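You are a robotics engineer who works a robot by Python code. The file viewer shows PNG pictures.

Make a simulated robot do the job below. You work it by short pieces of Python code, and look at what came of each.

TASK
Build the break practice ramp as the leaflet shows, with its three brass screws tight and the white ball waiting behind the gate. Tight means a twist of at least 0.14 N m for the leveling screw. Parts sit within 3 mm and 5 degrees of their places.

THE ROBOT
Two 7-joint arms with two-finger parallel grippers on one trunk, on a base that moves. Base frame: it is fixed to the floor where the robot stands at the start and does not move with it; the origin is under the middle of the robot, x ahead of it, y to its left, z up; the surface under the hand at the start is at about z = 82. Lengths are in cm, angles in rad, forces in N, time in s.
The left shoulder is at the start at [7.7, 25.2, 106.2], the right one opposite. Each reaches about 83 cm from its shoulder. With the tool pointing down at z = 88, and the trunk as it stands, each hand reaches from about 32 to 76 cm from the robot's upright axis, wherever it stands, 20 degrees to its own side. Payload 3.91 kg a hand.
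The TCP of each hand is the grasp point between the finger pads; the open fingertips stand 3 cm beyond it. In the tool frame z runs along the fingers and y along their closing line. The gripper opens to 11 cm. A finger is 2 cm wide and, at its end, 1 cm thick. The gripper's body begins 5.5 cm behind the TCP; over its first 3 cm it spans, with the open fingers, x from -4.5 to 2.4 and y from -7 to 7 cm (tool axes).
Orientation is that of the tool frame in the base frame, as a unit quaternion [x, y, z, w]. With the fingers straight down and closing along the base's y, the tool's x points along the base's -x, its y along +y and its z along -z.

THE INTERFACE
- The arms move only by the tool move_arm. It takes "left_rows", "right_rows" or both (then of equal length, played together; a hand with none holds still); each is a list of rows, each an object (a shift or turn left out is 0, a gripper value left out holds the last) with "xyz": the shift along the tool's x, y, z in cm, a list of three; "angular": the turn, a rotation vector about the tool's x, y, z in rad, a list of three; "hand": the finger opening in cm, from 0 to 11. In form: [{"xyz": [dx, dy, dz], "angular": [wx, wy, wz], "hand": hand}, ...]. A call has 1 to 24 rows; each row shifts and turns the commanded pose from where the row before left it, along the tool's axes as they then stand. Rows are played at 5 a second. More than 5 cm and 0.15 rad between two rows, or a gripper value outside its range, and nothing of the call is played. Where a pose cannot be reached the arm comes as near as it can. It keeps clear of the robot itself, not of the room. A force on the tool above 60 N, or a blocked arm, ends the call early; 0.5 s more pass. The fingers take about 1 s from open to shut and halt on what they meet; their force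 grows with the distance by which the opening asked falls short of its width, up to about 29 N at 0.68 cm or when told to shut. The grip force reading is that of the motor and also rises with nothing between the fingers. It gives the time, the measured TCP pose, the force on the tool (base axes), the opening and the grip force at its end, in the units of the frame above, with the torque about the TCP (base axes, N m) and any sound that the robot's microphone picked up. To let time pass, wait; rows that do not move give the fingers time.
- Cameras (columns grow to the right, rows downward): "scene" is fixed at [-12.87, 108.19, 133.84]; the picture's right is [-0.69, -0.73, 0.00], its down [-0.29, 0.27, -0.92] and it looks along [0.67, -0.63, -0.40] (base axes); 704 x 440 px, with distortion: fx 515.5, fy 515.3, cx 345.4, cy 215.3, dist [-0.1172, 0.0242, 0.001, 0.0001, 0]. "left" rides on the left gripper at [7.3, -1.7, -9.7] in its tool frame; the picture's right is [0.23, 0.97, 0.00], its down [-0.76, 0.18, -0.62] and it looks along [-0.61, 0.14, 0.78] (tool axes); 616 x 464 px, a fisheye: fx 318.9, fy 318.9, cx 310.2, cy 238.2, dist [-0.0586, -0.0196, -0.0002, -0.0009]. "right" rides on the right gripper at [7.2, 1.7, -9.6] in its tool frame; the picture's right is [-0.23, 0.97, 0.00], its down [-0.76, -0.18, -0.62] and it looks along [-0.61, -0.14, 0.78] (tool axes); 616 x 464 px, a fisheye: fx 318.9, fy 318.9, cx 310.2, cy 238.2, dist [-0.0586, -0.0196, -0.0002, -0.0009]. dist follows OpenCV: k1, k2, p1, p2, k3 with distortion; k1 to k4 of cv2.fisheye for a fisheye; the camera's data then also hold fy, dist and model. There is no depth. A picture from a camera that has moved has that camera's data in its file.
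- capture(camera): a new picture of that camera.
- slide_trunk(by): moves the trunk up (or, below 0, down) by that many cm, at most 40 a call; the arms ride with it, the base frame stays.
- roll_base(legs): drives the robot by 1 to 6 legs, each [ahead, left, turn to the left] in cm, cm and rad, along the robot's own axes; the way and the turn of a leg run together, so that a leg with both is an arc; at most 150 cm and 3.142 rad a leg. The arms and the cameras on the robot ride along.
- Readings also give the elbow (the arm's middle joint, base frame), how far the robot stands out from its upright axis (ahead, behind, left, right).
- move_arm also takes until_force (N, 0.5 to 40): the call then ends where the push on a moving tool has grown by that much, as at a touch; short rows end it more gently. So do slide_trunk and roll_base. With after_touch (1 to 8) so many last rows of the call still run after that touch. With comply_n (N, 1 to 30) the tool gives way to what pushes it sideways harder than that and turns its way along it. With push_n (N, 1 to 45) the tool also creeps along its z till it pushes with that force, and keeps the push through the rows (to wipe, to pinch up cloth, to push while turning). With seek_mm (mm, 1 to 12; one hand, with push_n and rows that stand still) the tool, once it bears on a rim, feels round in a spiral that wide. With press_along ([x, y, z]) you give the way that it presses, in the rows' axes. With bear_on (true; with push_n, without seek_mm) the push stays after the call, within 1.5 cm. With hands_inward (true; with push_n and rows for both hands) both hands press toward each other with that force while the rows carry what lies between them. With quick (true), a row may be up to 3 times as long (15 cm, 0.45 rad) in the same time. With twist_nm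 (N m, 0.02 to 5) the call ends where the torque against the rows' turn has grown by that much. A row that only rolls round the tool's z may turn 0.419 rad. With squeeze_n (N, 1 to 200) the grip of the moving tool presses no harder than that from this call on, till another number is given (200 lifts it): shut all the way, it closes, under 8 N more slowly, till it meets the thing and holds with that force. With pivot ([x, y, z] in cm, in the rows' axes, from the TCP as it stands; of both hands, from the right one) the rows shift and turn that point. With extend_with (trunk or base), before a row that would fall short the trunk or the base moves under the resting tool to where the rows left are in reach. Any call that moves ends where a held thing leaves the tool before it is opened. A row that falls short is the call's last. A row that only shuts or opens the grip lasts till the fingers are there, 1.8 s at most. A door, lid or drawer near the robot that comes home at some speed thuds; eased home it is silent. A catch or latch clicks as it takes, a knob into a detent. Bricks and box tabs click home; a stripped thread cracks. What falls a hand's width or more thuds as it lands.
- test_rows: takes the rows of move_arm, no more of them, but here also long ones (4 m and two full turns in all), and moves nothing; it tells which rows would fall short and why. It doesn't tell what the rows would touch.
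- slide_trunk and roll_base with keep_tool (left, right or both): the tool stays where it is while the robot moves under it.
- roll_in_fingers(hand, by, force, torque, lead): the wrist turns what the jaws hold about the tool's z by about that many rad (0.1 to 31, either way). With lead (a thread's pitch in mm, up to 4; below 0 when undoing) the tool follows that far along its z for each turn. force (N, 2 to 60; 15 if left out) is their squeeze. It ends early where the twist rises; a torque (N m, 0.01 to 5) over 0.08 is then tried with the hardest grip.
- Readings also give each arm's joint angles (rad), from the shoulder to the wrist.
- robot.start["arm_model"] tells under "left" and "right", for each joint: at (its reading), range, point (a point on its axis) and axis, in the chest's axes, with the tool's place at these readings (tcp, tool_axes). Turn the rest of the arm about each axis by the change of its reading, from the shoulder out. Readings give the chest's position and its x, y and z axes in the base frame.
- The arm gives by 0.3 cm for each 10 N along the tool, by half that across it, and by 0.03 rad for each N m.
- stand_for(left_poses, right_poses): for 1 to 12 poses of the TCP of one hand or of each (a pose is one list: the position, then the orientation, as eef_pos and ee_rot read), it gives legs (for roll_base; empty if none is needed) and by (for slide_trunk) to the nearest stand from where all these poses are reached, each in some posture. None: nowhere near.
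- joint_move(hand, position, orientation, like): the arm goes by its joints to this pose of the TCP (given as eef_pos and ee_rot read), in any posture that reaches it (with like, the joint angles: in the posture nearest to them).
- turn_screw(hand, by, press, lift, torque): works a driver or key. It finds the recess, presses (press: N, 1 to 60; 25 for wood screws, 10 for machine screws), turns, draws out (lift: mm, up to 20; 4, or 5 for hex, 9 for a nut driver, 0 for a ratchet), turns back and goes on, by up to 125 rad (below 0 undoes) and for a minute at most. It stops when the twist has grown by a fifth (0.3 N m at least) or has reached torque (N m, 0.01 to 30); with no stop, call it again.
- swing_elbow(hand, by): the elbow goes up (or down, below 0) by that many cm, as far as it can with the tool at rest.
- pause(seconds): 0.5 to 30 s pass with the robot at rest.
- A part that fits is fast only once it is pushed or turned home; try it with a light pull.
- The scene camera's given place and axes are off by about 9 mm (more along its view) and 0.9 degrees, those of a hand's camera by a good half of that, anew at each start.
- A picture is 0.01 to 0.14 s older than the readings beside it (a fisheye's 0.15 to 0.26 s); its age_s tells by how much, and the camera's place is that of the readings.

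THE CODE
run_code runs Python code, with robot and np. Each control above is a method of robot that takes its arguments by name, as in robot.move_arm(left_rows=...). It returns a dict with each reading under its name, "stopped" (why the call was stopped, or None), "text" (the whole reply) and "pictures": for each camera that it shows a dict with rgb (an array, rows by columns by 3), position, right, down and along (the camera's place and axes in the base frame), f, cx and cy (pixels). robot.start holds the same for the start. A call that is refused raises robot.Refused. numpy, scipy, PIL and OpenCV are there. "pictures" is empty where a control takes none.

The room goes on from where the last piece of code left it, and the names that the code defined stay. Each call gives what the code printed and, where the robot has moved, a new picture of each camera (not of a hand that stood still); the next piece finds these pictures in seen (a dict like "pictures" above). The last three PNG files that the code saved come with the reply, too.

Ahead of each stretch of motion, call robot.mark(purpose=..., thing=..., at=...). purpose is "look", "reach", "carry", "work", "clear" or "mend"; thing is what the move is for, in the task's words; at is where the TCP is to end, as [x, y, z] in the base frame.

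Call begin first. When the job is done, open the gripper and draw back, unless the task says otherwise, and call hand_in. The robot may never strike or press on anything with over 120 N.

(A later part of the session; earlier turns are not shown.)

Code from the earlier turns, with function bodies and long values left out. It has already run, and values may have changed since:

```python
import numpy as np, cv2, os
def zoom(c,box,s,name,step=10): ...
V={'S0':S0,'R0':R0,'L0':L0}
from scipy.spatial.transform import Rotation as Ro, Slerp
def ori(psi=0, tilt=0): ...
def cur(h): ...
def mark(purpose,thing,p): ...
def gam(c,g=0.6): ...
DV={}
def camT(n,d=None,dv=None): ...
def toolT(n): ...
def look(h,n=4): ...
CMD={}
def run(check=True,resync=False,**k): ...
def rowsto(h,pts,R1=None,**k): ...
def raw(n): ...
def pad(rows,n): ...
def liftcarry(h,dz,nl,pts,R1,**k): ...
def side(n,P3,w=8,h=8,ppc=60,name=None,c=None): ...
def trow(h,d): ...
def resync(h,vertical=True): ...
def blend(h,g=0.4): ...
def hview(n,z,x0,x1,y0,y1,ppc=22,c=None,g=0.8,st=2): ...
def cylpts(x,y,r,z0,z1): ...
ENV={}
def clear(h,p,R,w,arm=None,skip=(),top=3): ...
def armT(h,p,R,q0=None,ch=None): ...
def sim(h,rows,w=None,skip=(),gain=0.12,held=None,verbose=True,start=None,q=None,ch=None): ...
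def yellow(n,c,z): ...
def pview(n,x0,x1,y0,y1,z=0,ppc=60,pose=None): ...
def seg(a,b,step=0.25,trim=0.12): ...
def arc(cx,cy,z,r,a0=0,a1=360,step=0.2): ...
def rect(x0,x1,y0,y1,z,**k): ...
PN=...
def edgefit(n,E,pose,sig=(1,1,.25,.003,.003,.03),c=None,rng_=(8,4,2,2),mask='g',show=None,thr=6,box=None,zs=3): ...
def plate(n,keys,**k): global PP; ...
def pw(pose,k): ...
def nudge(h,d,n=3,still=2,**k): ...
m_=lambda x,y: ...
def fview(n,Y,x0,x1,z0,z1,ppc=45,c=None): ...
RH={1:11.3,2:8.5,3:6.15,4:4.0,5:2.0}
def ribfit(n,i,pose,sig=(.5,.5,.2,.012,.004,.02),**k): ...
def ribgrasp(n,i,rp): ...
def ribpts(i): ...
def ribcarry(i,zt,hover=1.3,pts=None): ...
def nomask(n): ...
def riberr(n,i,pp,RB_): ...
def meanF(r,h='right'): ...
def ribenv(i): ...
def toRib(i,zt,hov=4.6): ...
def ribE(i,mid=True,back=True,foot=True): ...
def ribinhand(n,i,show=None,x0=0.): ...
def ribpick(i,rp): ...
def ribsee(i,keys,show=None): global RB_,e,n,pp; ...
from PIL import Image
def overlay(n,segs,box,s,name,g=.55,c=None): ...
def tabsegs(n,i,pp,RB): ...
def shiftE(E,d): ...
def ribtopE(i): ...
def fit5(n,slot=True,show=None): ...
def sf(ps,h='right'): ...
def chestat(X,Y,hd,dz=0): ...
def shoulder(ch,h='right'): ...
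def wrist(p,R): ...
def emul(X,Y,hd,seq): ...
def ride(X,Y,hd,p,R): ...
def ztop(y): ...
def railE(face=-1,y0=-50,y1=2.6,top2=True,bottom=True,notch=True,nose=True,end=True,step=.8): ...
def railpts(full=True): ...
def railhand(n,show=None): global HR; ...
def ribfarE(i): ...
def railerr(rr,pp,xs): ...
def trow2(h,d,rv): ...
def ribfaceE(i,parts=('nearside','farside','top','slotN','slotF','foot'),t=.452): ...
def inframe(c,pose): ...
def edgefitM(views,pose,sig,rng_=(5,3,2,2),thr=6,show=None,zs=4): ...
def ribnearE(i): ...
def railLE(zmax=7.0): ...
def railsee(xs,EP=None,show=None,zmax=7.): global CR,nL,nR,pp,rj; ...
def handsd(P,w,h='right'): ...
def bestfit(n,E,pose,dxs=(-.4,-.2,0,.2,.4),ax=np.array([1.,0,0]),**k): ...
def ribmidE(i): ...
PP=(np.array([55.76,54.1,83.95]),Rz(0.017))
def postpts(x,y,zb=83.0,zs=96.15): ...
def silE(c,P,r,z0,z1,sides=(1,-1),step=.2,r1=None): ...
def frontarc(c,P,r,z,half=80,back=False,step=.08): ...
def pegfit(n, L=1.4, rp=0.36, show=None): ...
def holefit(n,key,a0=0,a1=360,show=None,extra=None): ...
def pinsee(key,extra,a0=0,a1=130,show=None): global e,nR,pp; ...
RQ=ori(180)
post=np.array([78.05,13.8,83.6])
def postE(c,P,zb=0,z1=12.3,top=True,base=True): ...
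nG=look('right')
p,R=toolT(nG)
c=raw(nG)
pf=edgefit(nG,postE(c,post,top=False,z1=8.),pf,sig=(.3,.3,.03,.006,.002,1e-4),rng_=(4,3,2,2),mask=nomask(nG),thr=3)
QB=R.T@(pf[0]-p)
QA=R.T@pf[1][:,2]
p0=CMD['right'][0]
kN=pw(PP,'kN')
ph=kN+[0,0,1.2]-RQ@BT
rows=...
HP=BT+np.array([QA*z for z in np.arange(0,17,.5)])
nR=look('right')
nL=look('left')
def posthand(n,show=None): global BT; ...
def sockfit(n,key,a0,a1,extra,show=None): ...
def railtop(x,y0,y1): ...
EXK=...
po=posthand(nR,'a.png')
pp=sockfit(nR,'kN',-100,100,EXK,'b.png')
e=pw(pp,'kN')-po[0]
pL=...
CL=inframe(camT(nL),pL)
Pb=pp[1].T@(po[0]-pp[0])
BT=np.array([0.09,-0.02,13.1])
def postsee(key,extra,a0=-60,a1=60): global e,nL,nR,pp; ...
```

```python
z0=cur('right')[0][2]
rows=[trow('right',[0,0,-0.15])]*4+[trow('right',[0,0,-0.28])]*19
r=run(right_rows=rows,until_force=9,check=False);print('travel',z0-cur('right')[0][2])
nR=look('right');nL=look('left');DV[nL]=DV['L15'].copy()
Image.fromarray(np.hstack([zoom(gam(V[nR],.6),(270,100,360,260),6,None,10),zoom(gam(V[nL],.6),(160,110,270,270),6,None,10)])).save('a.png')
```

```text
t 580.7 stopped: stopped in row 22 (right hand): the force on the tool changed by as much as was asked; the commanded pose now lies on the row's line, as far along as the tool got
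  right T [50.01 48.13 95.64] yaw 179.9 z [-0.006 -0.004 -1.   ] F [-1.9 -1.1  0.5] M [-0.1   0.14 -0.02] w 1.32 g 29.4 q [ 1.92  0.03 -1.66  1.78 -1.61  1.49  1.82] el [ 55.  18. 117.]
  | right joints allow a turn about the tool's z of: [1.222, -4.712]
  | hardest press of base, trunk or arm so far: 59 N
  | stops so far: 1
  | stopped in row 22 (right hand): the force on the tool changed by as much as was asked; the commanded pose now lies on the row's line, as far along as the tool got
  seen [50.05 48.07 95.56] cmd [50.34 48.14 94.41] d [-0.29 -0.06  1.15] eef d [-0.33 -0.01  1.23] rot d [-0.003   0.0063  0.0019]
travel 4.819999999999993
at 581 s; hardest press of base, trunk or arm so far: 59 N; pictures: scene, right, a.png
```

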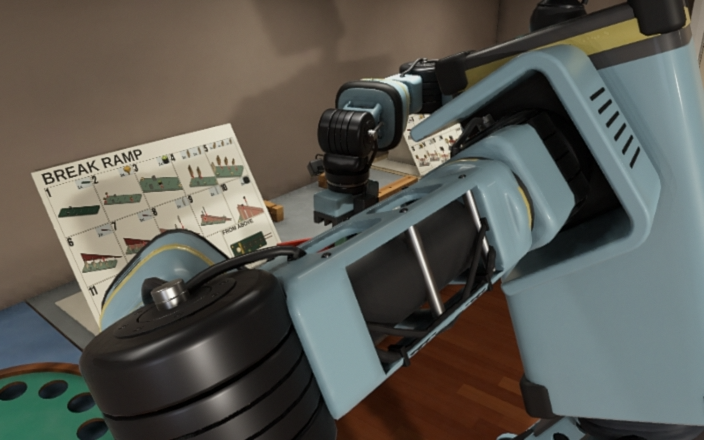

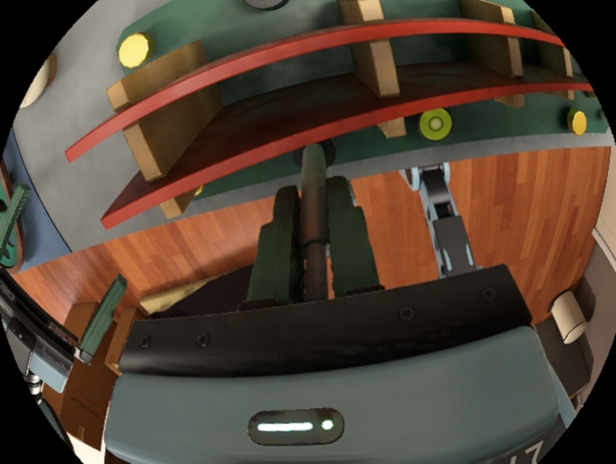

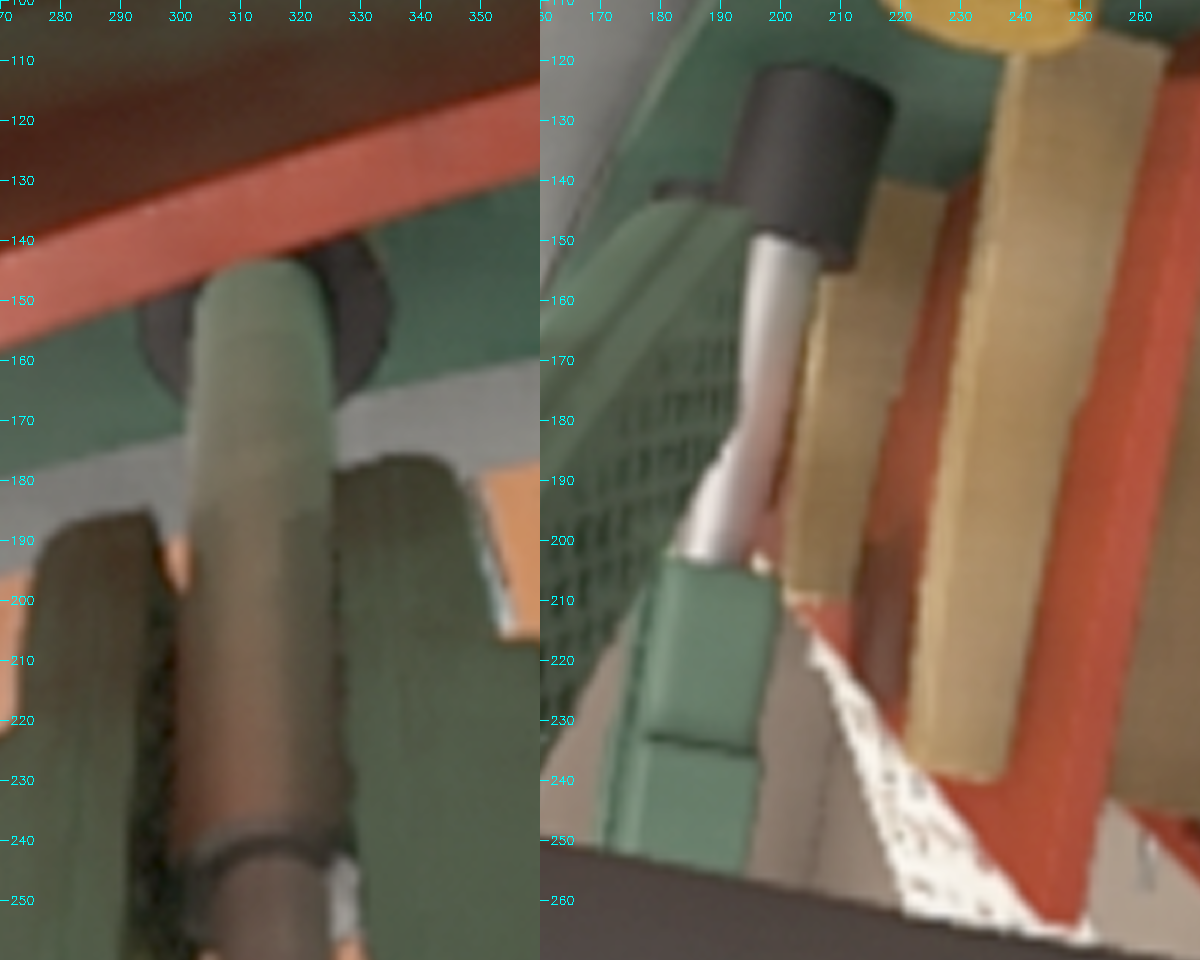

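```python
z0=cur('right')[0][2];mark('work','post 1',CMD['right'][0])
r=run(right_rows=[trow('right',[0,0,-0.16])]*6+[{}],until_force=22,check=False);print('travel',z0-cur('right')[0][2])
nR=look('right');nL=look('left');DV[nL]=DV['L15'].copy()
Image.fromarray(np.hstack([zoom(gam(V[nR],.6),(270,100,360,260),6,None,10),zoom(gam(V[nL],.6),(160,110,270,270),6,None,10)])).save('a.png')
```

```text
t 582.2 stopped: None
  right T [50.02 48.11 95.62] yaw -179.9 z [-0.006  0.    -1.   ] F [-3.5 -2.9 23. ] M [-0.2   0.26  0.  ] w 1.33 g 29.2 q [ 1.91  0.03 -1.66  1.77 -1.61  1.49  1.82] el [ 55.  18. 117.]
  | right joints allow a turn about the tool's z of: [1.222, -4.712]
  | hardest press of base, trunk or arm so far: 59 N
  | stops so far: 1
  seen [49.96 48.14 95.49] cmd [50.03 48.1  94.64] d [-0.07  0.04  0.85] eef d [-0.01  0.01  0.98] rot d [0.0003 0.0081 0.0013]
travel 0.01999999999999602
at 582 s; hardest press of base, trunk or arm so far: 59 N; pictures: scene, a.png
```

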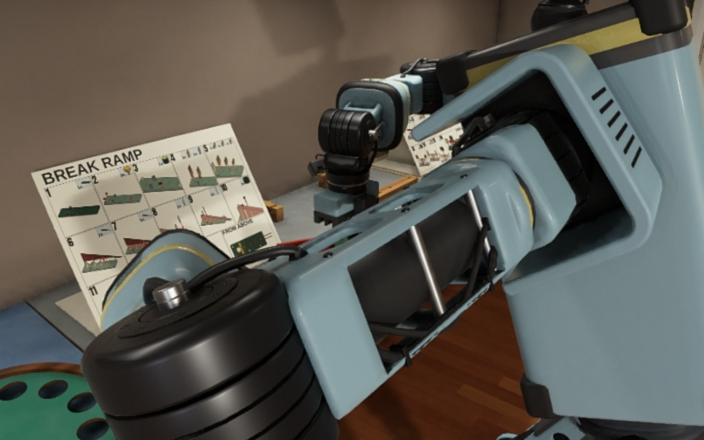

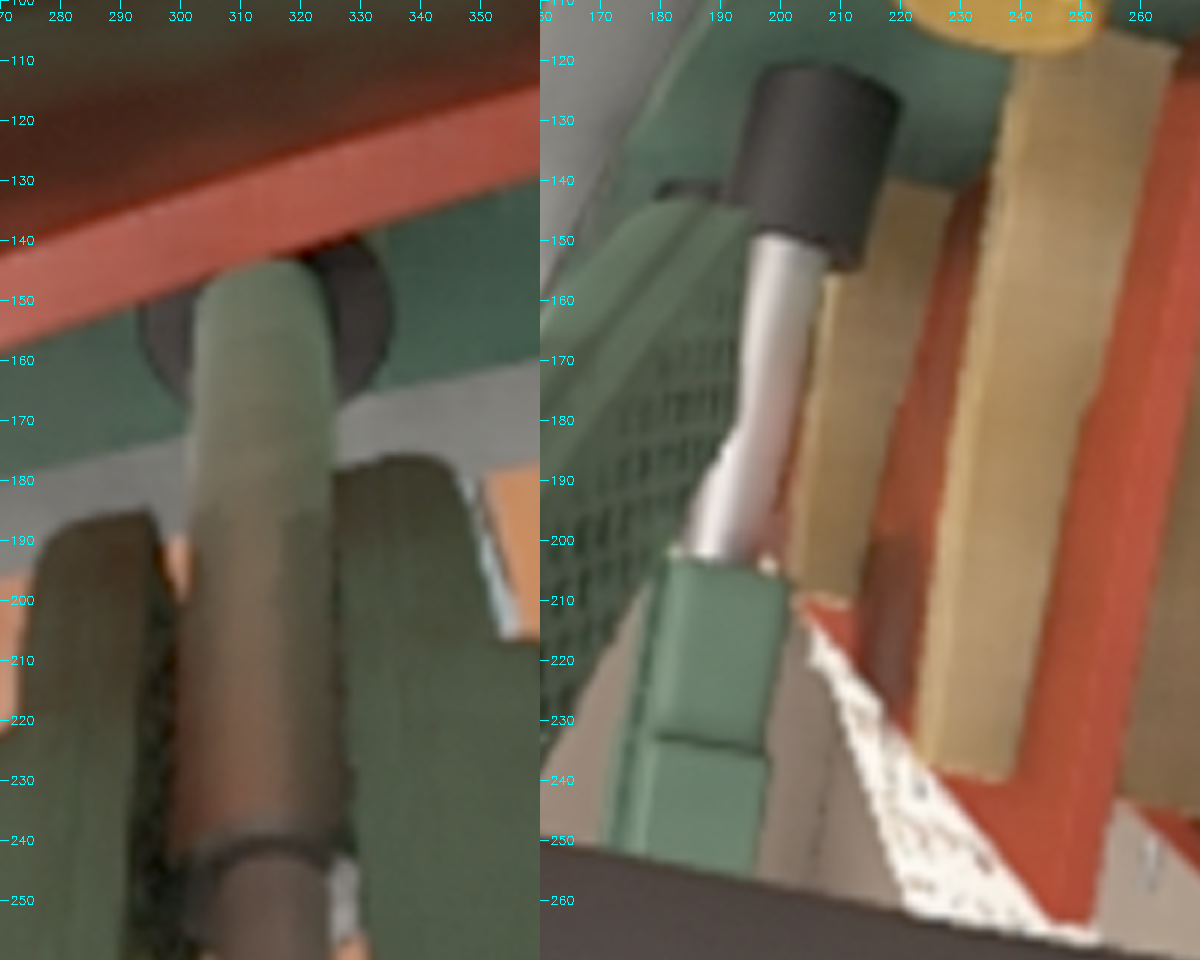

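```python
mark('clear','post 1',[50.05,48.1,105])
run(right_rows=[trow('right',[0,0,0.55]),dict(trow('right',[0,0,0.25]),hand=2.8),{}],check=False)
kN=pw(PP,'kN');ENV['postN']=postpts(kN[0],kN[1],87,96.45)
resync('right',True);p0=CMD['right'][0]
post=np.array([77.95,8.7,83.55]);gp=np.array([post[0]-0.05,post[1],95.5]);hp=np.array([gp[0],gp[1],103.7])
rows=rowsto('right',[[p0[0],p0[1],106],hp+[-4,5,2.3],hp],RQ,rad=[2.5,3],v=4.3)
sim('right',rows,gain=0)
mark('reach','post 2',gp);run(right_rows=pad(rows,len(rows)+3))
nR=look('right');c=raw(nR)
pf=edgefit(nR,postE(c,post,top=False),(post,np.eye(3)),sig=(.6,.6,.05,.01,.004,1e-4),rng_=(8,5,3,2,2),mask=nomask(nR),show='a.png',zs=7,thr=3)
p,R=toolT(nR);dq=pf[0]+pf[1]@[0,0,11]-p;print('post base in tool',(R.T@(pf[0]-p)).round(2),'at grip',dq.round(2))
```

```text
t 583.0 stopped: None
  right T [50.21 48.17 95.54] yaw -179.9 z [-0.002  0.002 -1.   ] F [ 0.1 -0.1 -0.7] M [-0.01  0.    0.03] w 2.81 g 0.1 q [ 1.91  0.03 -1.66  1.78 -1.62  1.48  1.82] el [ 55.  18. 117.]
  | right joints allow a turn about the tool's z of: [1.222, -4.712]
  | hardest press of base, trunk or arm so far: 59 N
  | stops so far: 1
  seen [50.14 48.08 95.35] cmd [50.03 48.1  95.44] d [ 0.11 -0.02 -0.09] eef d [0.18 0.07 0.1 ] rot d [0.0036 0.002  0.0016]
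16 rows; clear [(0.6, 'postN', 0), (1.8, 'post2', 15), (2.0, 'R2', 0), (2.8, 'R1', 0), (2.9, 'rampN', 0), (6.4, 'rampF', 0)] q [ 2.    0.72 -1.53  1.18 -1.56  1.66  0.53] elbow end [ 50.  -4. 120.] min z 118.0
t 587.0 stopped: None
  right T [ 77.98   8.78 103.78] yaw -179.9 z [-0.002  0.002 -1.   ] F [-0.2 -0.1  0.3] M [-0.01  0.02 -0.01] w 2.81 g 0.0 q [ 1.99  0.72 -1.51  1.19 -1.57  1.67  0.53] el [ 50.  -4. 120.]
  | right joints allow a turn about the tool's z of: [2.443, -3.491]
  | hardest press of base, trunk or arm so far: 59 N
  | stops so far: 1
  seen [ 77.82   8.61 103.63] cmd [ 77.9   8.7 103.7] d [-0.08 -0.09 -0.07] eef d [0.08 0.08 0.08] rot d [0.0017 0.0022 0.0014]
fit R174 n 104 med 0.39 in 0.70 o [78.    8.61 83.54] rot [-0.0002 -0.0025 -0.    ] sd [0.026 0.019 0.05 ] [0.0026 0.0039 0.0001]
post base in tool [ 0.22  0.03 20.09] at grip [ 0.15  0.   -9.09]
at 587 s; hardest press of base, trunk or arm so far: 59 N; pictures: scene, right, a.png
```

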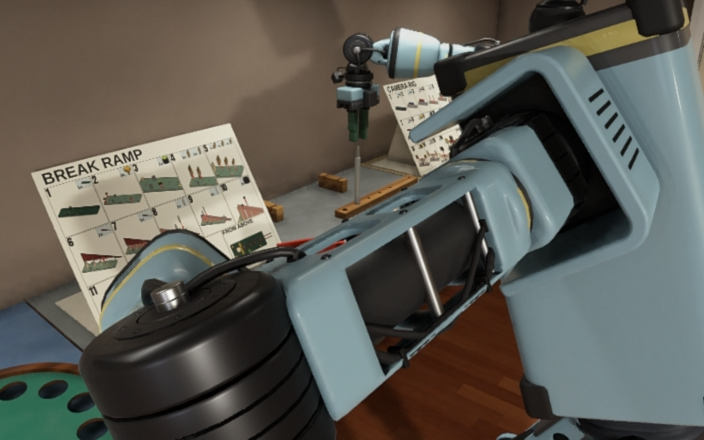

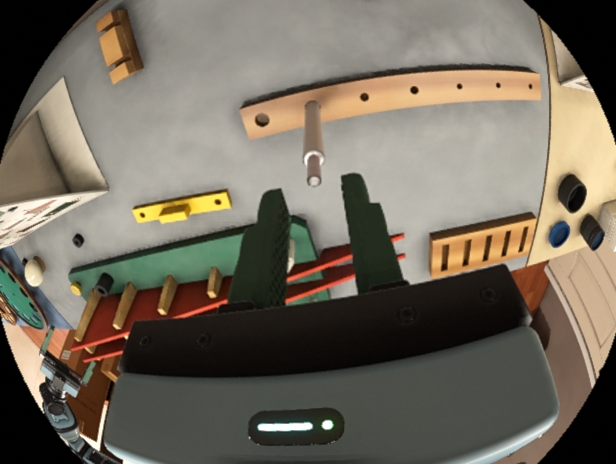

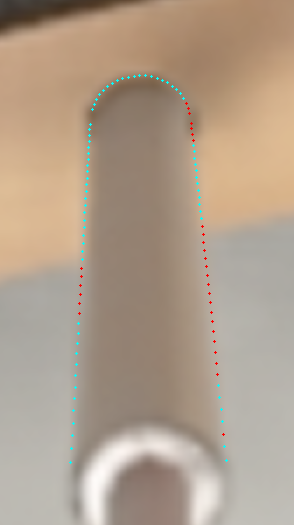

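```python
p0=CMD['right'][0];tg=p0+[0.05,0,-8.2]
r=run(right_rows=rowsto('right',[tg],None,v=2.0)+[{},{}],check=False)
nR=look('right');p,R=toolT(nR);c=raw(nR)
pf=edgefit(nR,postE(c,post,top=False,z1=12.),(pf[0],np.eye(3)),sig=(.5,.5,.05,.01,.005,1e-4),rng_=(6,4,3,2,2),mask=nomask(nR),thr=3)
gq=R.T@(pf[0]+pf[1]@[0,0,11]-p);print('at grip',gq.round(2))
if abs(gq[0])<.35 and abs(gq[1])<.25:
    run(right_rows=[{'hand':0},{}],check=False)
    nG=look('right');p,R=toolT(nG);c=raw(nG)
    pf=edgefit(nG,postE(c,post,top=False,z1=8.),pf,sig=(.3,.3,.03,.006,.002,1e-4),rng_=(4,3,2,2),mask=nomask(nG),thr=3)
    QB=R.T@(pf[0]-p);QA=R.T@pf[1][:,2];print('section in tool',QB.round(2),QA.round(4));zstrip=(cur('right')[0][2],p[2])
    ENV.pop('post2');blend('right',0.4);p0=CMD['right'][0]
    kF=pw(PP,'kF');BT=QB-QA*1.37;ph=kF+[0,0,1.4]-RQ@BT
    rows,ps=liftcarry('right',2.4,3,[[p0[0]-.5,p0[1]+1,103.5],[68,33,104],[ph[0]+1.2,ph[1]-2.5,ph[2]+1.8],ph],RQ,rad=[3,6,2],v=4.2)
    HP=BT+np.array([QA*z for z in np.arange(0,17,.5)]);sim('right',rows,gain=0,held=HP);print(robot.test_rows(right_rows=rows)['text'])
```

```text
t 588.6 stopped: None
  right T [77.9   8.6  95.59] yaw -179.9 z [-0.002  0.002 -1.   ] F [ 1.  -0.1  0.3] M [ 0.02 -0.    0.04] w 2.81 g 0.0 q [ 1.86  0.72 -1.56  1.18 -1.61  1.51  0.53] el [ 50.  -4. 116.]
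  | right joints allow a turn about the tool's z of: [2.443, -3.491]
  | hardest press of base, trunk or arm so far: 59 N
  | stops so far: 1
  seen [77.9   8.64 95.48] cmd [77.95  8.7  95.5 ] d [-0.05 -0.06 -0.02] eef d [-0.05 -0.1   0.09] rot d [0.0035 0.0027 0.0013]
fit R175 n 102 med 0.25 in 0.92 o [77.91  8.79 83.52] rot [ 0.0018 -0.0042  0.    ] sd [0.024 0.014 0.049] [0.002  0.0044 0.0001]
at grip [-0.03 -0.13  0.96]
t 589.6 stopped: None
  right T [77.9   8.6  95.58] yaw -179.9 z [-0.002  0.002 -1.   ] F [ 0.5 -1.   0. ] M [ 0.01 -0.01  0.01] w 1.35 g 28.7 q [ 1.86  0.72 -1.56  1.18 -1.61  1.51  0.53] el [ 50.  -4. 116.]
  | right joints allow a turn about the tool's z of: [2.443, -3.491]
  | hardest press of base, trunk or arm so far: 59 N
  | stops so far: 1
  seen [77.9   8.63 95.47] cmd [77.95  8.7  95.5 ] d [-0.05 -0.07 -0.03] eef d [-0.05 -0.1   0.08] rot d [0.0043 0.0026 0.0013]
fit R176 n 76 med 0.39 in 0.82 o [77.94  8.74 83.51] rot [ 0.0053 -0.0047 -0.    ] sd [0.022 0.016 0.03 ] [0.0035 0.002  0.0001]
section in tool [ 0.07 -0.05 11.95] [-0.0072  0.001  -1.    ]
17 rows; clear [(0.4, 'held-strip', 1), (1.9, 'held-socks', 16), (3.2, 'held-R2', 14), (4.0, 'held-rampF', 16), (4.4, 'rampF', 16), (5.1, 'R1', 16)] q [ 1.97  0.02 -1.54  1.39 -1.55  1.6   1.45] elbow end [ 55.  18. 120.] min z 117.0
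every row is in reach
at 590 s; hardest press of base, trunk or arm so far: 59 N; pictures: scene, right
```

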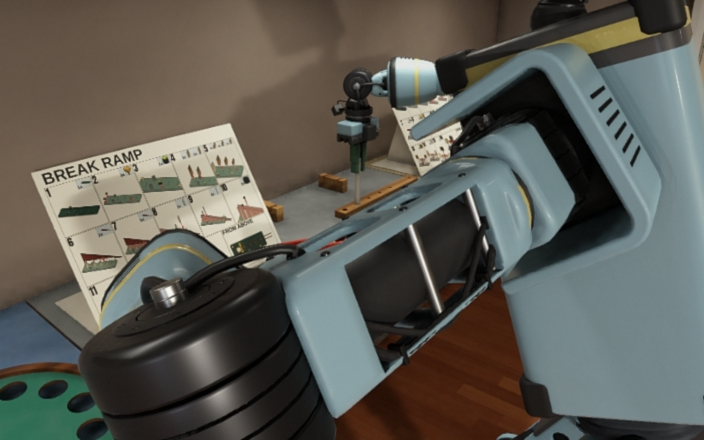

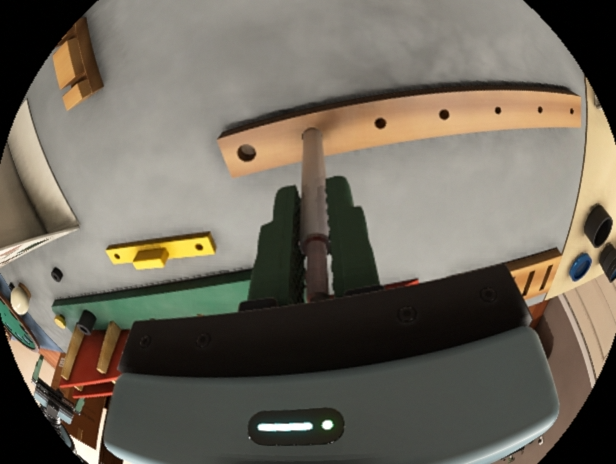

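```python
mark('carry','post 2',ph-[0,0,5.8]);run(right_rows=pad(rows,min(24,len(rows)+3)))
nR=look('right')
EXKF=[seg([8.5,5,0],[8.5,-28,0],.8),railtop(1.8,2.3,-3.5),railtop(1.8,-9,-22),shiftE(np.vstack([seg([2.3,s*.452,RH[2]],[3.38,s*.452,RH[2]],.2) for s in(1,-1)]+[seg([4.2,.452,0],[3.38,.452,RH[2]],.5),seg([4.2,-.452,0],[4.2,.452,0],.15)]),[0,-10.5,0]),seg([4.2,-.452,0],[3.38,-.452,RH[1]],.5),seg([4.2,-.452,0],[4.2,.452,0],.15)]
po=posthand(nR,'a.png');pp=sockfit(nR,'kF',-90,90,EXKF,'b.png');e=pw(pp,'kF')-po[0];print('socket - post',e.round(2))
```

```text
t 593.7 stopped: None
  right T [ 61.66  48.25 101.5 ] yaw -179.9 z [-0.002  0.002 -1.   ] F [-0.6 -0.  -0.8] M [-0.03 -0.04 -0.03] w 1.34 g 28.9 q [ 1.96  0.02 -1.54  1.4  -1.55  1.6   1.45] el [ 55.  18. 120.]
  | right joints allow a turn about the tool's z of: [1.571, -4.363]
  | hardest press of base, trunk or arm so far: 59 N
  | stops so far: 1
  seen [ 61.52  48.27 101.45] cmd [ 61.58  48.14 101.67] d [-0.06  0.12 -0.22] eef d [ 0.07  0.1  -0.17] rot d [0.0041 0.0005 0.0006]
fit R177 n 77 med 0.14 in 1.00 o [61.58 48.36 88.13] rot [ 0.0052 -0.0052  0.0006] sd [0.017 0.013 0.02 ] [0.0027 0.002  0.0001]
bottom in tool [ 0.06 -0.04 13.32]
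fit R177 n 222 med 0.13 in 0.88 o [55.72 54.21 83.87] rot [-0.0006  0.0013  0.0172] sd [0.016 0.016 0.043] [0.002  0.0021 0.0013]
socket - post [ 0.05 -0.05 -1.27]
at 594 s; hardest press of base, trunk or arm so far: 59 N; pictures: scene, right, a.png, b.png
```

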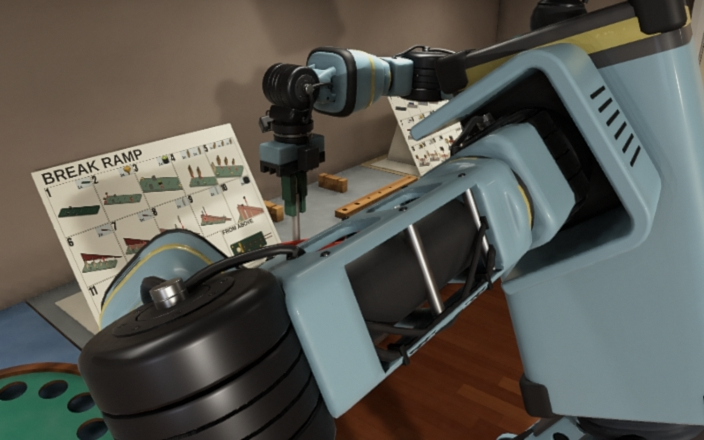

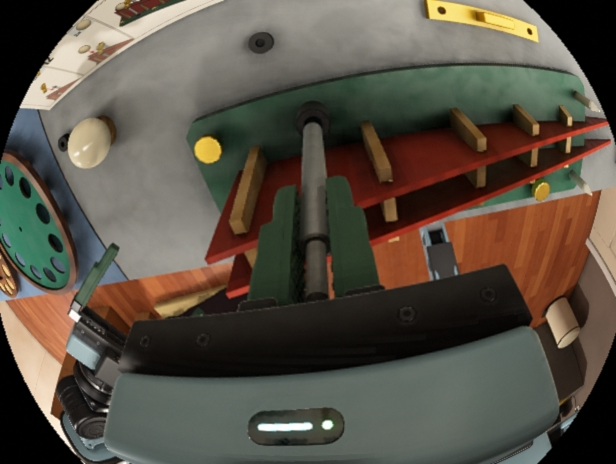

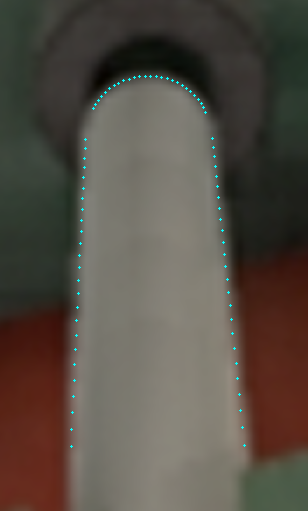

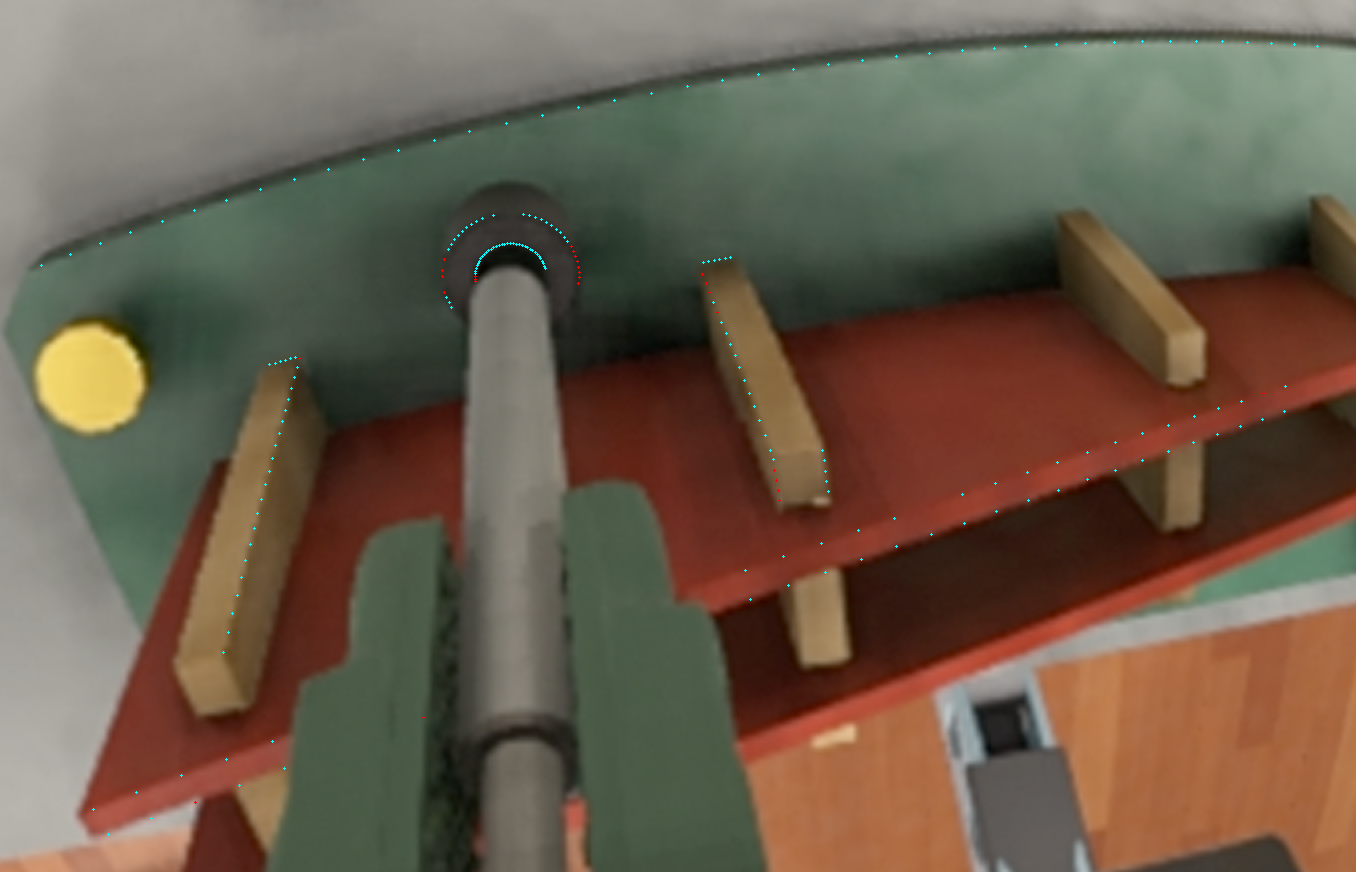

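```python
z0=cur('right')[0][2]
rows=[trow('right',[0.015,-0.015,-0.4]),trow('right',[0,0,-0.35])]+[trow('right',[0,0,-0.2])]*3+[trow('right',[0,0,-0.3])]*19
r=run(right_rows=rows,until_force=9,check=False);print('travel',z0-cur('right')[0][2],'strip z',zstrip)
nR=look('right');po=posthand(nR);pp=edgefit(nR,np.vstack(EXKF),pp,sig=(.5,.5,.2,.003,.003,.004),rng_=(6,4,3,2,2),mask=nomask(nR));print('socket - post',(pw(pp,'kF')-po[0]).round(2))
```

```text
t 598.8 stopped: stopped in row 23 (right hand): the force on the tool changed by as much as was asked; the commanded pose now lies on the row's line, as far along as the tool got
  right T [61.57 48.25 95.85] yaw -179.9 z [ 0.     0.002 -1.   ] F [ 0.3 -0.5  0.7] M [ 0.   -0.06 -0.01] w 1.34 g 29.0 q [ 1.88  0.02 -1.61  1.39 -1.62  1.52  1.44] el [ 55.  18. 117.]
  | right joints allow a turn about the tool's z of: [1.571, -4.363]
  | hardest press of base, trunk or arm so far: 59 N
  | stops so far: 1
  | stopped in row 23 (right hand): the force on the tool changed by as much as was asked; the commanded pose now lies on the row's line, as far along as the tool got
  seen [61.48 48.05 95.8 ] cmd [61.6  48.13 94.62] d [-0.12 -0.08  1.18] eef d [-0.03  0.12  1.23] rot d [0.0038 0.0004 0.0002]
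travel 5.650000000000006 strip z (np.float64(95.58), np.float64(95.46597396959746))
fit R178 n 60 med 0.38 in 0.68 o [61.77 48.08 82.48] rot [ 0.004  -0.0056  0.0002] sd [0.026 0.023 0.02 ] [0.0034 0.002  0.0001]
bottom in tool [ 0.3   0.02 13.32]
fit R178 n 138 med 0.13 in 0.93 o [55.59 54.05 83.88] rot [-0.0002  0.0022  0.0166] sd [0.015 0.016 0.033] [0.0018 0.0021 0.0012]
socket - post [-0.28  0.07  4.39]
at 599 s; hardest press of base, trunk or arm so far: 59 N; pictures: scene, right
```

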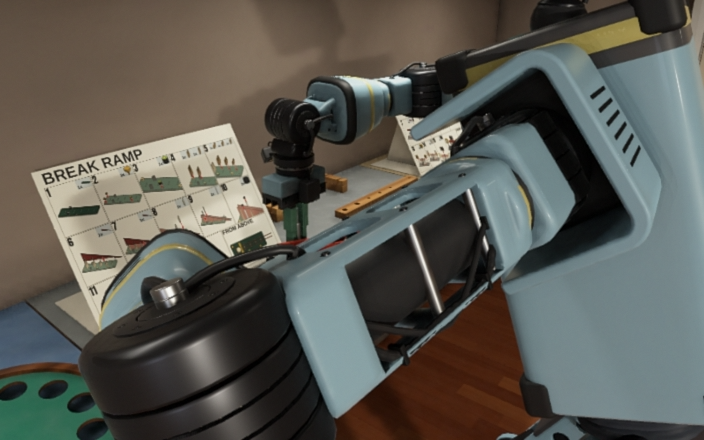

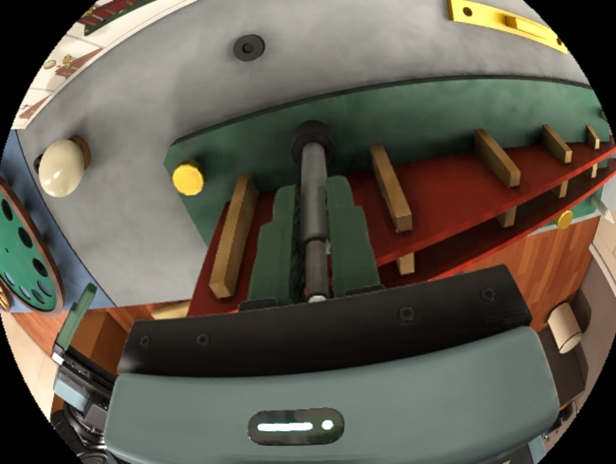

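```python
z0=cur('right')[0][2];mark('work','post 2',CMD['right'][0])
r=run(right_rows=[trow('right',[0,0,-0.18])]*6+[{}],until_force=26,check=False);print('sank',z0-cur('right')[0][2])
nA=look('right');pa=edgefit(nA,np.vstack(EXKF),pp,sig=(.5,.5,.2,.003,.003,.004),rng_=(4,3,2,2),mask=nomask(nA));print('tool over plate',toolT(nA)[0][2]-pw(pa,'kF')[2])
dz=cur('right')[0][2]-CMD['right'][0][2]
r=run(right_rows=[trow('right',[0,0,dz*0.5])]*2+[trow('right',[0,0,0.12])]*2+[{},{}],check=False)
nB=look('right');pb=edgefit(nB,np.vstack(EXKF),pp,sig=(.5,.5,.2,.003,.003,.004),rng_=(4,3,2,2),mask=nomask(nB));print('tool over plate',toolT(nB)[0][2]-pw(pb,'kF')[2])
```

```text
t 600.3 stopped: None
  right T [61.43 48.29 95.72] yaw -179.9 z [ 0.004  0.002 -1.   ] F [ 0.7 -1.1 22.2] M [-0.1  -0.09 -0.02] w 1.34 g 29.5 q [ 1.88  0.02 -1.61  1.39 -1.63  1.52  1.45] el [ 55.  18. 116.]
  | right joints allow a turn about the tool's z of: [1.571, -4.363]
  | hardest press of base, trunk or arm so far: 59 N
  | stops so far: 1
  seen [61.43 48.17 95.74] cmd [61.52 48.15 94.74] d [-0.1   0.02  0.99] eef d [-0.09  0.14  0.98] rot d [ 0.0008 -0.0045  0.0017]
sank 0.12999999999999545
fit R179 n 140 med 0.13 in 0.92 o [55.61 54.1  83.86] rot [-0.0003  0.0039  0.0179] sd [0.015 0.016 0.032] [0.0018 0.002  0.0012]
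tool over plate 8.902924150976077
t 601.6 stopped: None
  right T [61.58 48.35 95.87] yaw 180.0 z [-0.002  0.    -1.   ] F [ 0.2 -0.2 -0.6] M [ 0.03 -0.02 -0.03] w 1.34 g 29.3 q [ 1.88  0.02 -1.61  1.39 -1.62  1.52  1.44] el [ 55.  18. 117.]
  | right joints allow a turn about the tool's z of: [1.571, -4.363]
  | hardest press of base, trunk or arm so far: 59 N
  | stops so far: 1
  seen [61.52 48.3  95.89] cmd [61.52 48.15 95.96] d [-0.01  0.15 -0.07] eef d [ 0.06  0.2  -0.09] rot d [0.0012 0.0029 0.0004]
fit R180 n 142 med 0.13 in 0.89 o [55.63 54.26 83.89] rot [0.0006 0.0043 0.0168] sd [0.016 0.017 0.035] [0.002  0.0022 0.0012]
tool over plate 9.035081239723397
at 602 s; hardest press of base, trunk or arm so far: 59 N; pictures: scene
```

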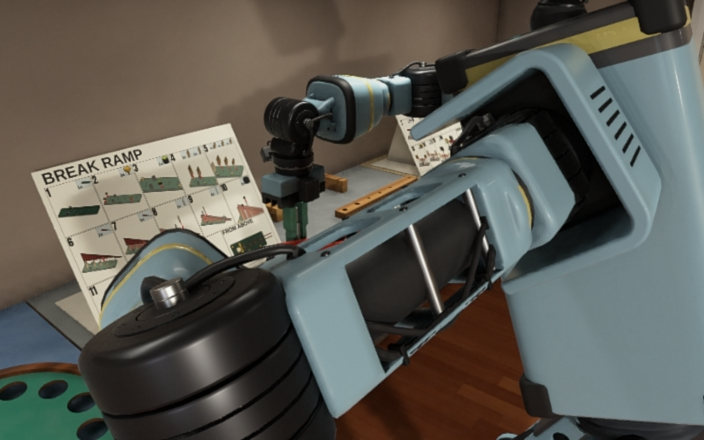

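```python
r=run(right_rows=[trow('right',[0,0,-0.15])]*6,until_force=10,check=False)
mark('clear','post 2',[61.6,48.2,104])
run(right_rows=[{'hand':3.4}],check=False)
kF=pw(PP,'kF');ENV['postF']=postpts(kF[0],kF[1],87,96.45)
nR=look('right');nL=look('left');DV[nL]=DV['L15'].copy()
pq=edgefit(nR,np.vstack(EXKF),pp,sig=(.5,.5,.2,.003,.003,.004),rng_=(4,3,2,2),mask=nomask(nR))
a=np.hstack([hview(k,83.1,66.5,72.5,48,54,ppc=70,st=1,c=raw(k),g=.5) for k in('R177','R178',nR)])
b=np.hstack([side(k,[69,79.6,83],w=6,h=6,ppc=70) for k in(nL,'L118','S0')])
c_=np.hstack([side(k,[69.5,51.1,83],w=6,h=6,ppc=70,c=raw(k)) for k in('R163','R164','R175')])
Image.fromarray(np.vstack([a,b,c_])).save('a.png')
```

```text
t 603.2 stopped: stopped in row 5 (right hand): the force on the tool changed by as much as was asked; the commanded pose now lies on the row's line, as far along as the tool got
  right T [61.56 48.21 95.85] yaw 180.0 z [-0.002  0.    -1.   ] F [ 0.3 -0.   0.3] M [-0.01 -0.03 -0.04] w 1.34 g 29.1 q [ 1.88  0.02 -1.61  1.39 -1.62  1.52  1.44] el [ 55.  18. 117.]
  | right joints allow a turn about the tool's z of: [1.571, -4.363]
  | hardest press of base, trunk or arm so far: 59 N
  | stops so far: 1
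  | stopped in row 5 (right hand): the force on the tool changed by as much as was asked; the commanded pose now lies on the row's line, as far along as the tool got
  seen [61.57 48.31 95.74] cmd [61.52 48.15 95.06] d [0.04 0.16 0.68] eef d [0.04 0.06 0.79] rot d [0.0019 0.0017 0.0015]
t 603.7 stopped: None
  right T [61.64 48.23 95.88] yaw 180.0 z [-0.002  0.    -1.   ] F [ 0.3 -0.5  0.3] M [ 0.03 -0.01  0.05] w 3.41 g 0.2 q [ 1.88  0.02 -1.61  1.39 -1.62  1.52  1.44] el [ 55.  18. 117.]
  | right joints allow a turn about the tool's z of: [1.571, -4.363]
  | hardest press of base, trunk or arm so far: 59 N
  | stops so far: 1
  seen [61.46 48.12 95.83] cmd [61.57 48.26 95.79] d [-0.11 -0.14  0.04] eef d [ 0.07 -0.03  0.09] rot d [0.0005 0.0031 0.002 ]
fit R181 n 135 med 0.14 in 0.91 o [55.47 54.15 83.92] rot [-0.0005  0.0043  0.0183] sd [0.016 0.016 0.035] [0.0018 0.0022 0.0012]
at 604 s; hardest press of base, trunk or arm so far: 59 N; pictures: scene, right, a.png
```

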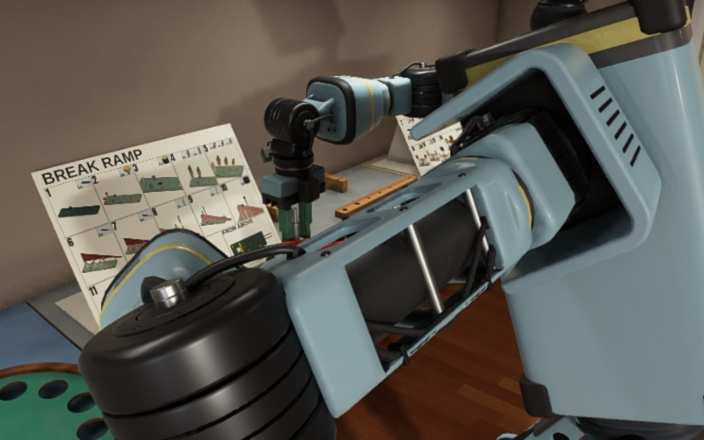

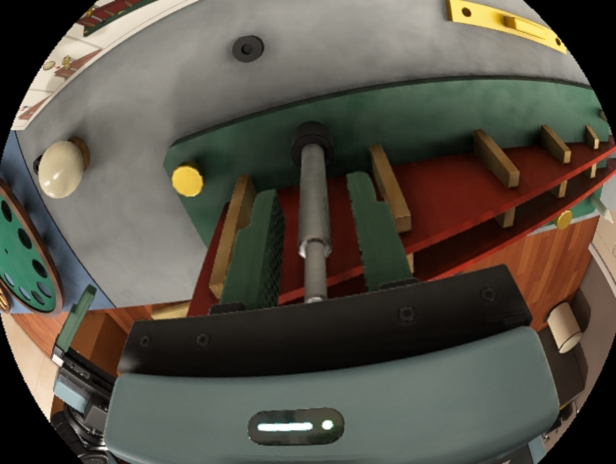

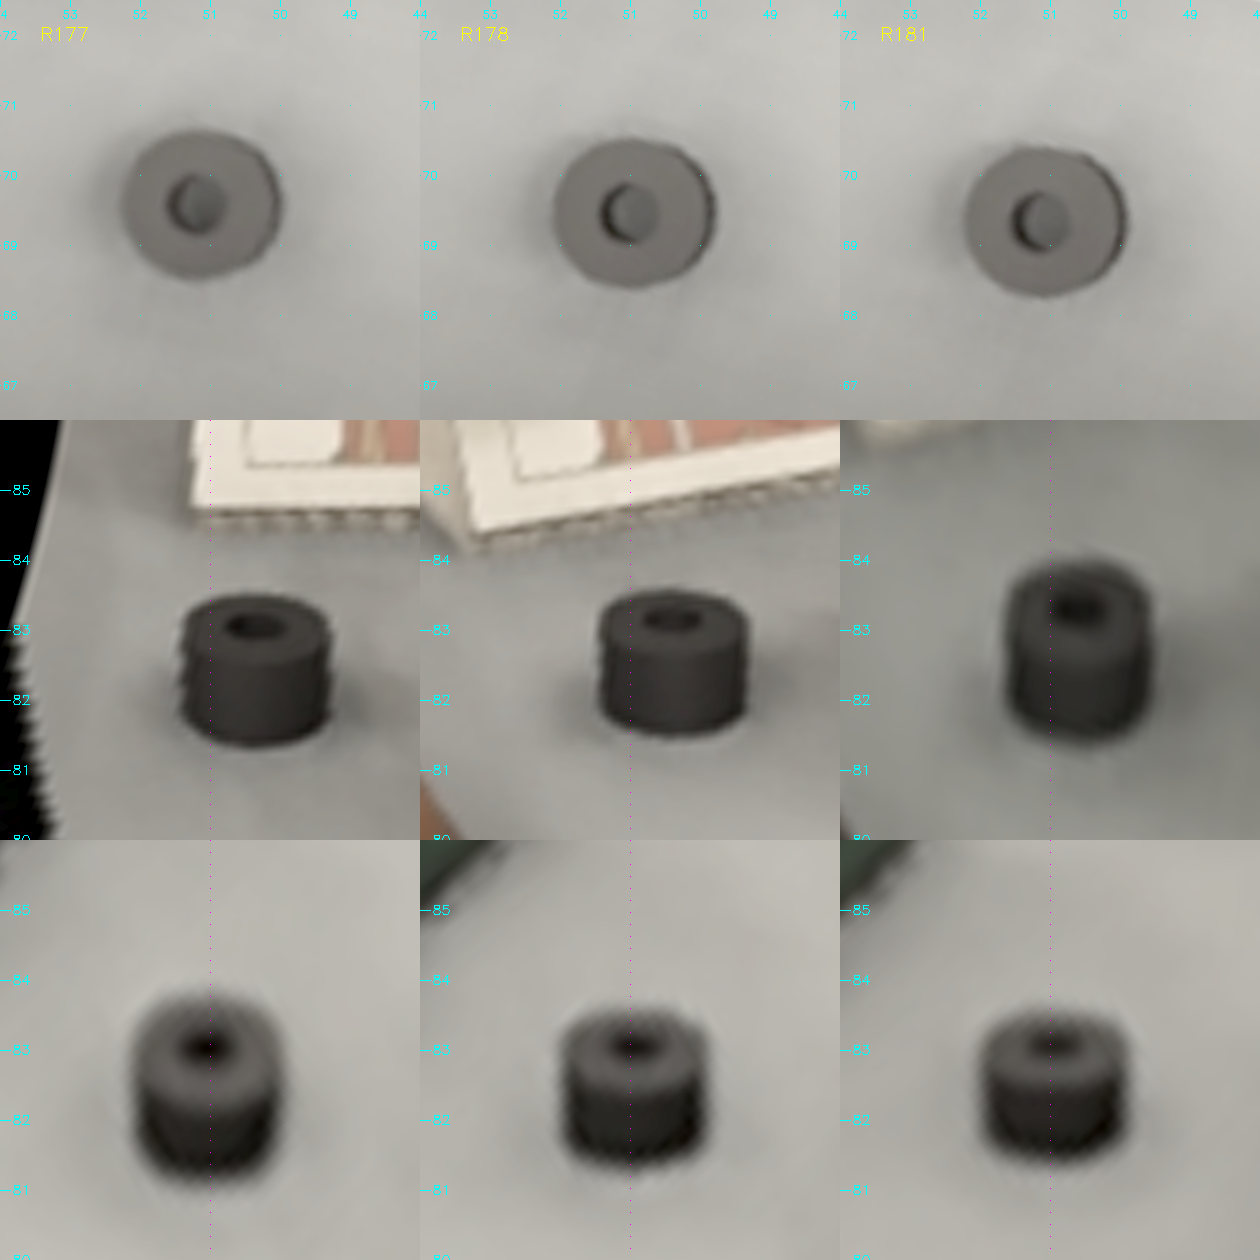

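```python
Image.fromarray(np.hstack([zoom(gam(V[nR],.6),(25,125,105,205),6,None,10),zoom(gam(V[nL],.6),(480,105,605,200),5.05,None,10)[:479],zoom(gam(V['S0'],.6),(115,295,200,375),6,None,10)][i][:479] for i in range(3)) if False else np.hstack([im[:479] for im in (zoom(gam(V[nR],.6),(25,125,105,205),6,None,10),zoom(gam(V[nL],.6),(480,105,605,200),5.05,None,10),zoom(gam(V['S0'],.6),(115,295,200,375),6,None,10))])).save('a.png')
print(ENV['ball'].mean(0),ENV['ball'].min(0),ENV['ball'].max(0))
C1=np.array([69.45,51.1,83.15]);C2=np.array([68.9,79.0,83.15])
resync('right',True);resync('left',False);p0=CMD['right'][0]
RC2=ori(-112)
for nn in(14,16):
    rowsR=rowsto('right',[[C1[0],p0[1]+.3,p0[2]+.4],[C1[0],C1[1],88.6]],RQ,rad=2.5,n=nn)
    rowsL=rowsto('left',[[59,78,97],[C2[0],C2[1]+.5,94],[C2[0],C2[1],89.0]],RC2,rad=[5,2.5],w=3.4,n=nn,rr=(0,.85),wr=(0,.6))
    sim('right',rowsR,gain=0);q=sim('left',rowsL,gain=0)
    print(robot.test_rows(left_rows=rowsL,right_rows=rowsR)['text'])
for p,R in(([68.9,79,85.1],RC2),([60,62,104],ori(-100)),([50.05,48,103],ori(-90)),([50.05,48,99.5],ori(-90))):
    q,err,mg,pts=armT('left',p,R,q);print(p,q.round(2),round(err,2),pts[3].round(0),clear('left',np.array(p,float),R,3.2,pts,top=2))
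```

```text
[65.8 73.8 85.4] [62.9 70.9 82. ] [68.7 76.7 88.8]
14 rows; clear [(1.0, 'postF', 0), (1.7, 'R2', 0), (2.4, 'R1', 0), (3.2, 'rampF', 0), (4.1, 'arm-postF', 13), (4.6, 'leaf', 13)] q [ 1.76 -0.23 -1.65  0.74 -1.66  1.41  1.06] elbow end [ 52.  26. 113.] min z 113.0
14 rows; clear [(2.2, 'ball', 13), (5.0, 'leaf', 13), (8.7, 'screws', 0), (10.6, 'rampN', 0), (10.7, 'R1', 0), (12.6, 'arm-leaf', 13)] q [ 1.62  0.84 -1.37  1.33  1.37 -1.48 -1.56] elbow end [ 40.  88. 111.] min z 111.0
every row is in reach
16 rows; clear [(1.0, 'postF', 0), (1.6, 'R2', 0), (2.4, 'R1', 0), (3.1, 'rampF', 0), (4.1, 'arm-postF', 15), (4.6, 'leaf', 15)] q [ 1.76 -0.23 -1.65  0.74 -1.66  1.41  1.06] elbow end [ 52.  26. 113.] min z 113.0
16 rows; clear [(2.2, 'ball', 15), (5.0, 'leaf', 15), (8.6, 'screws', 0), (10.6, 'rampN', 0), (10.7, 'R1', 0), (12.6, 'arm-leaf', 15)] q [ 1.62  0.84 -1.37  1.33  1.37 -1.48 -1.56] elbow end [ 40.  88. 111.] min z 111.0
every row is in reach
[68.9, 79, 85.1] [ 1.58  0.82 -1.41  1.27  1.36 -1.39 -1.57] 0.0 [ 40.  88. 110.] [(1.8, 'ball'), (3.6, 'leaf')]
[60, 62, 104] [ 2.04  0.79 -1.56  1.9   1.66 -1.62 -0.71] 0.0 [ 42.  87. 121.] [(6.6, 'rampF'), (7.5, 'rampN')]
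[50.05, 48, 103] [ 2.11  0.49 -1.63  2.15  1.7  -1.51  0.01] 0.0 [ 47.  79. 124.] [(1.3, 'postN'), (5.0, 'rampN')]
[50.05, 48, 99.5] [ 2.05  0.48 -1.68  2.16  1.61 -1.47  0.02] 0.0 [ 48.  79. 122.] [(0.9, 'postN'), (2.0, 'rampN')]
at 604 s; hardest press of base, trunk or arm so far: 59 N; pictures: scene, a.png
```

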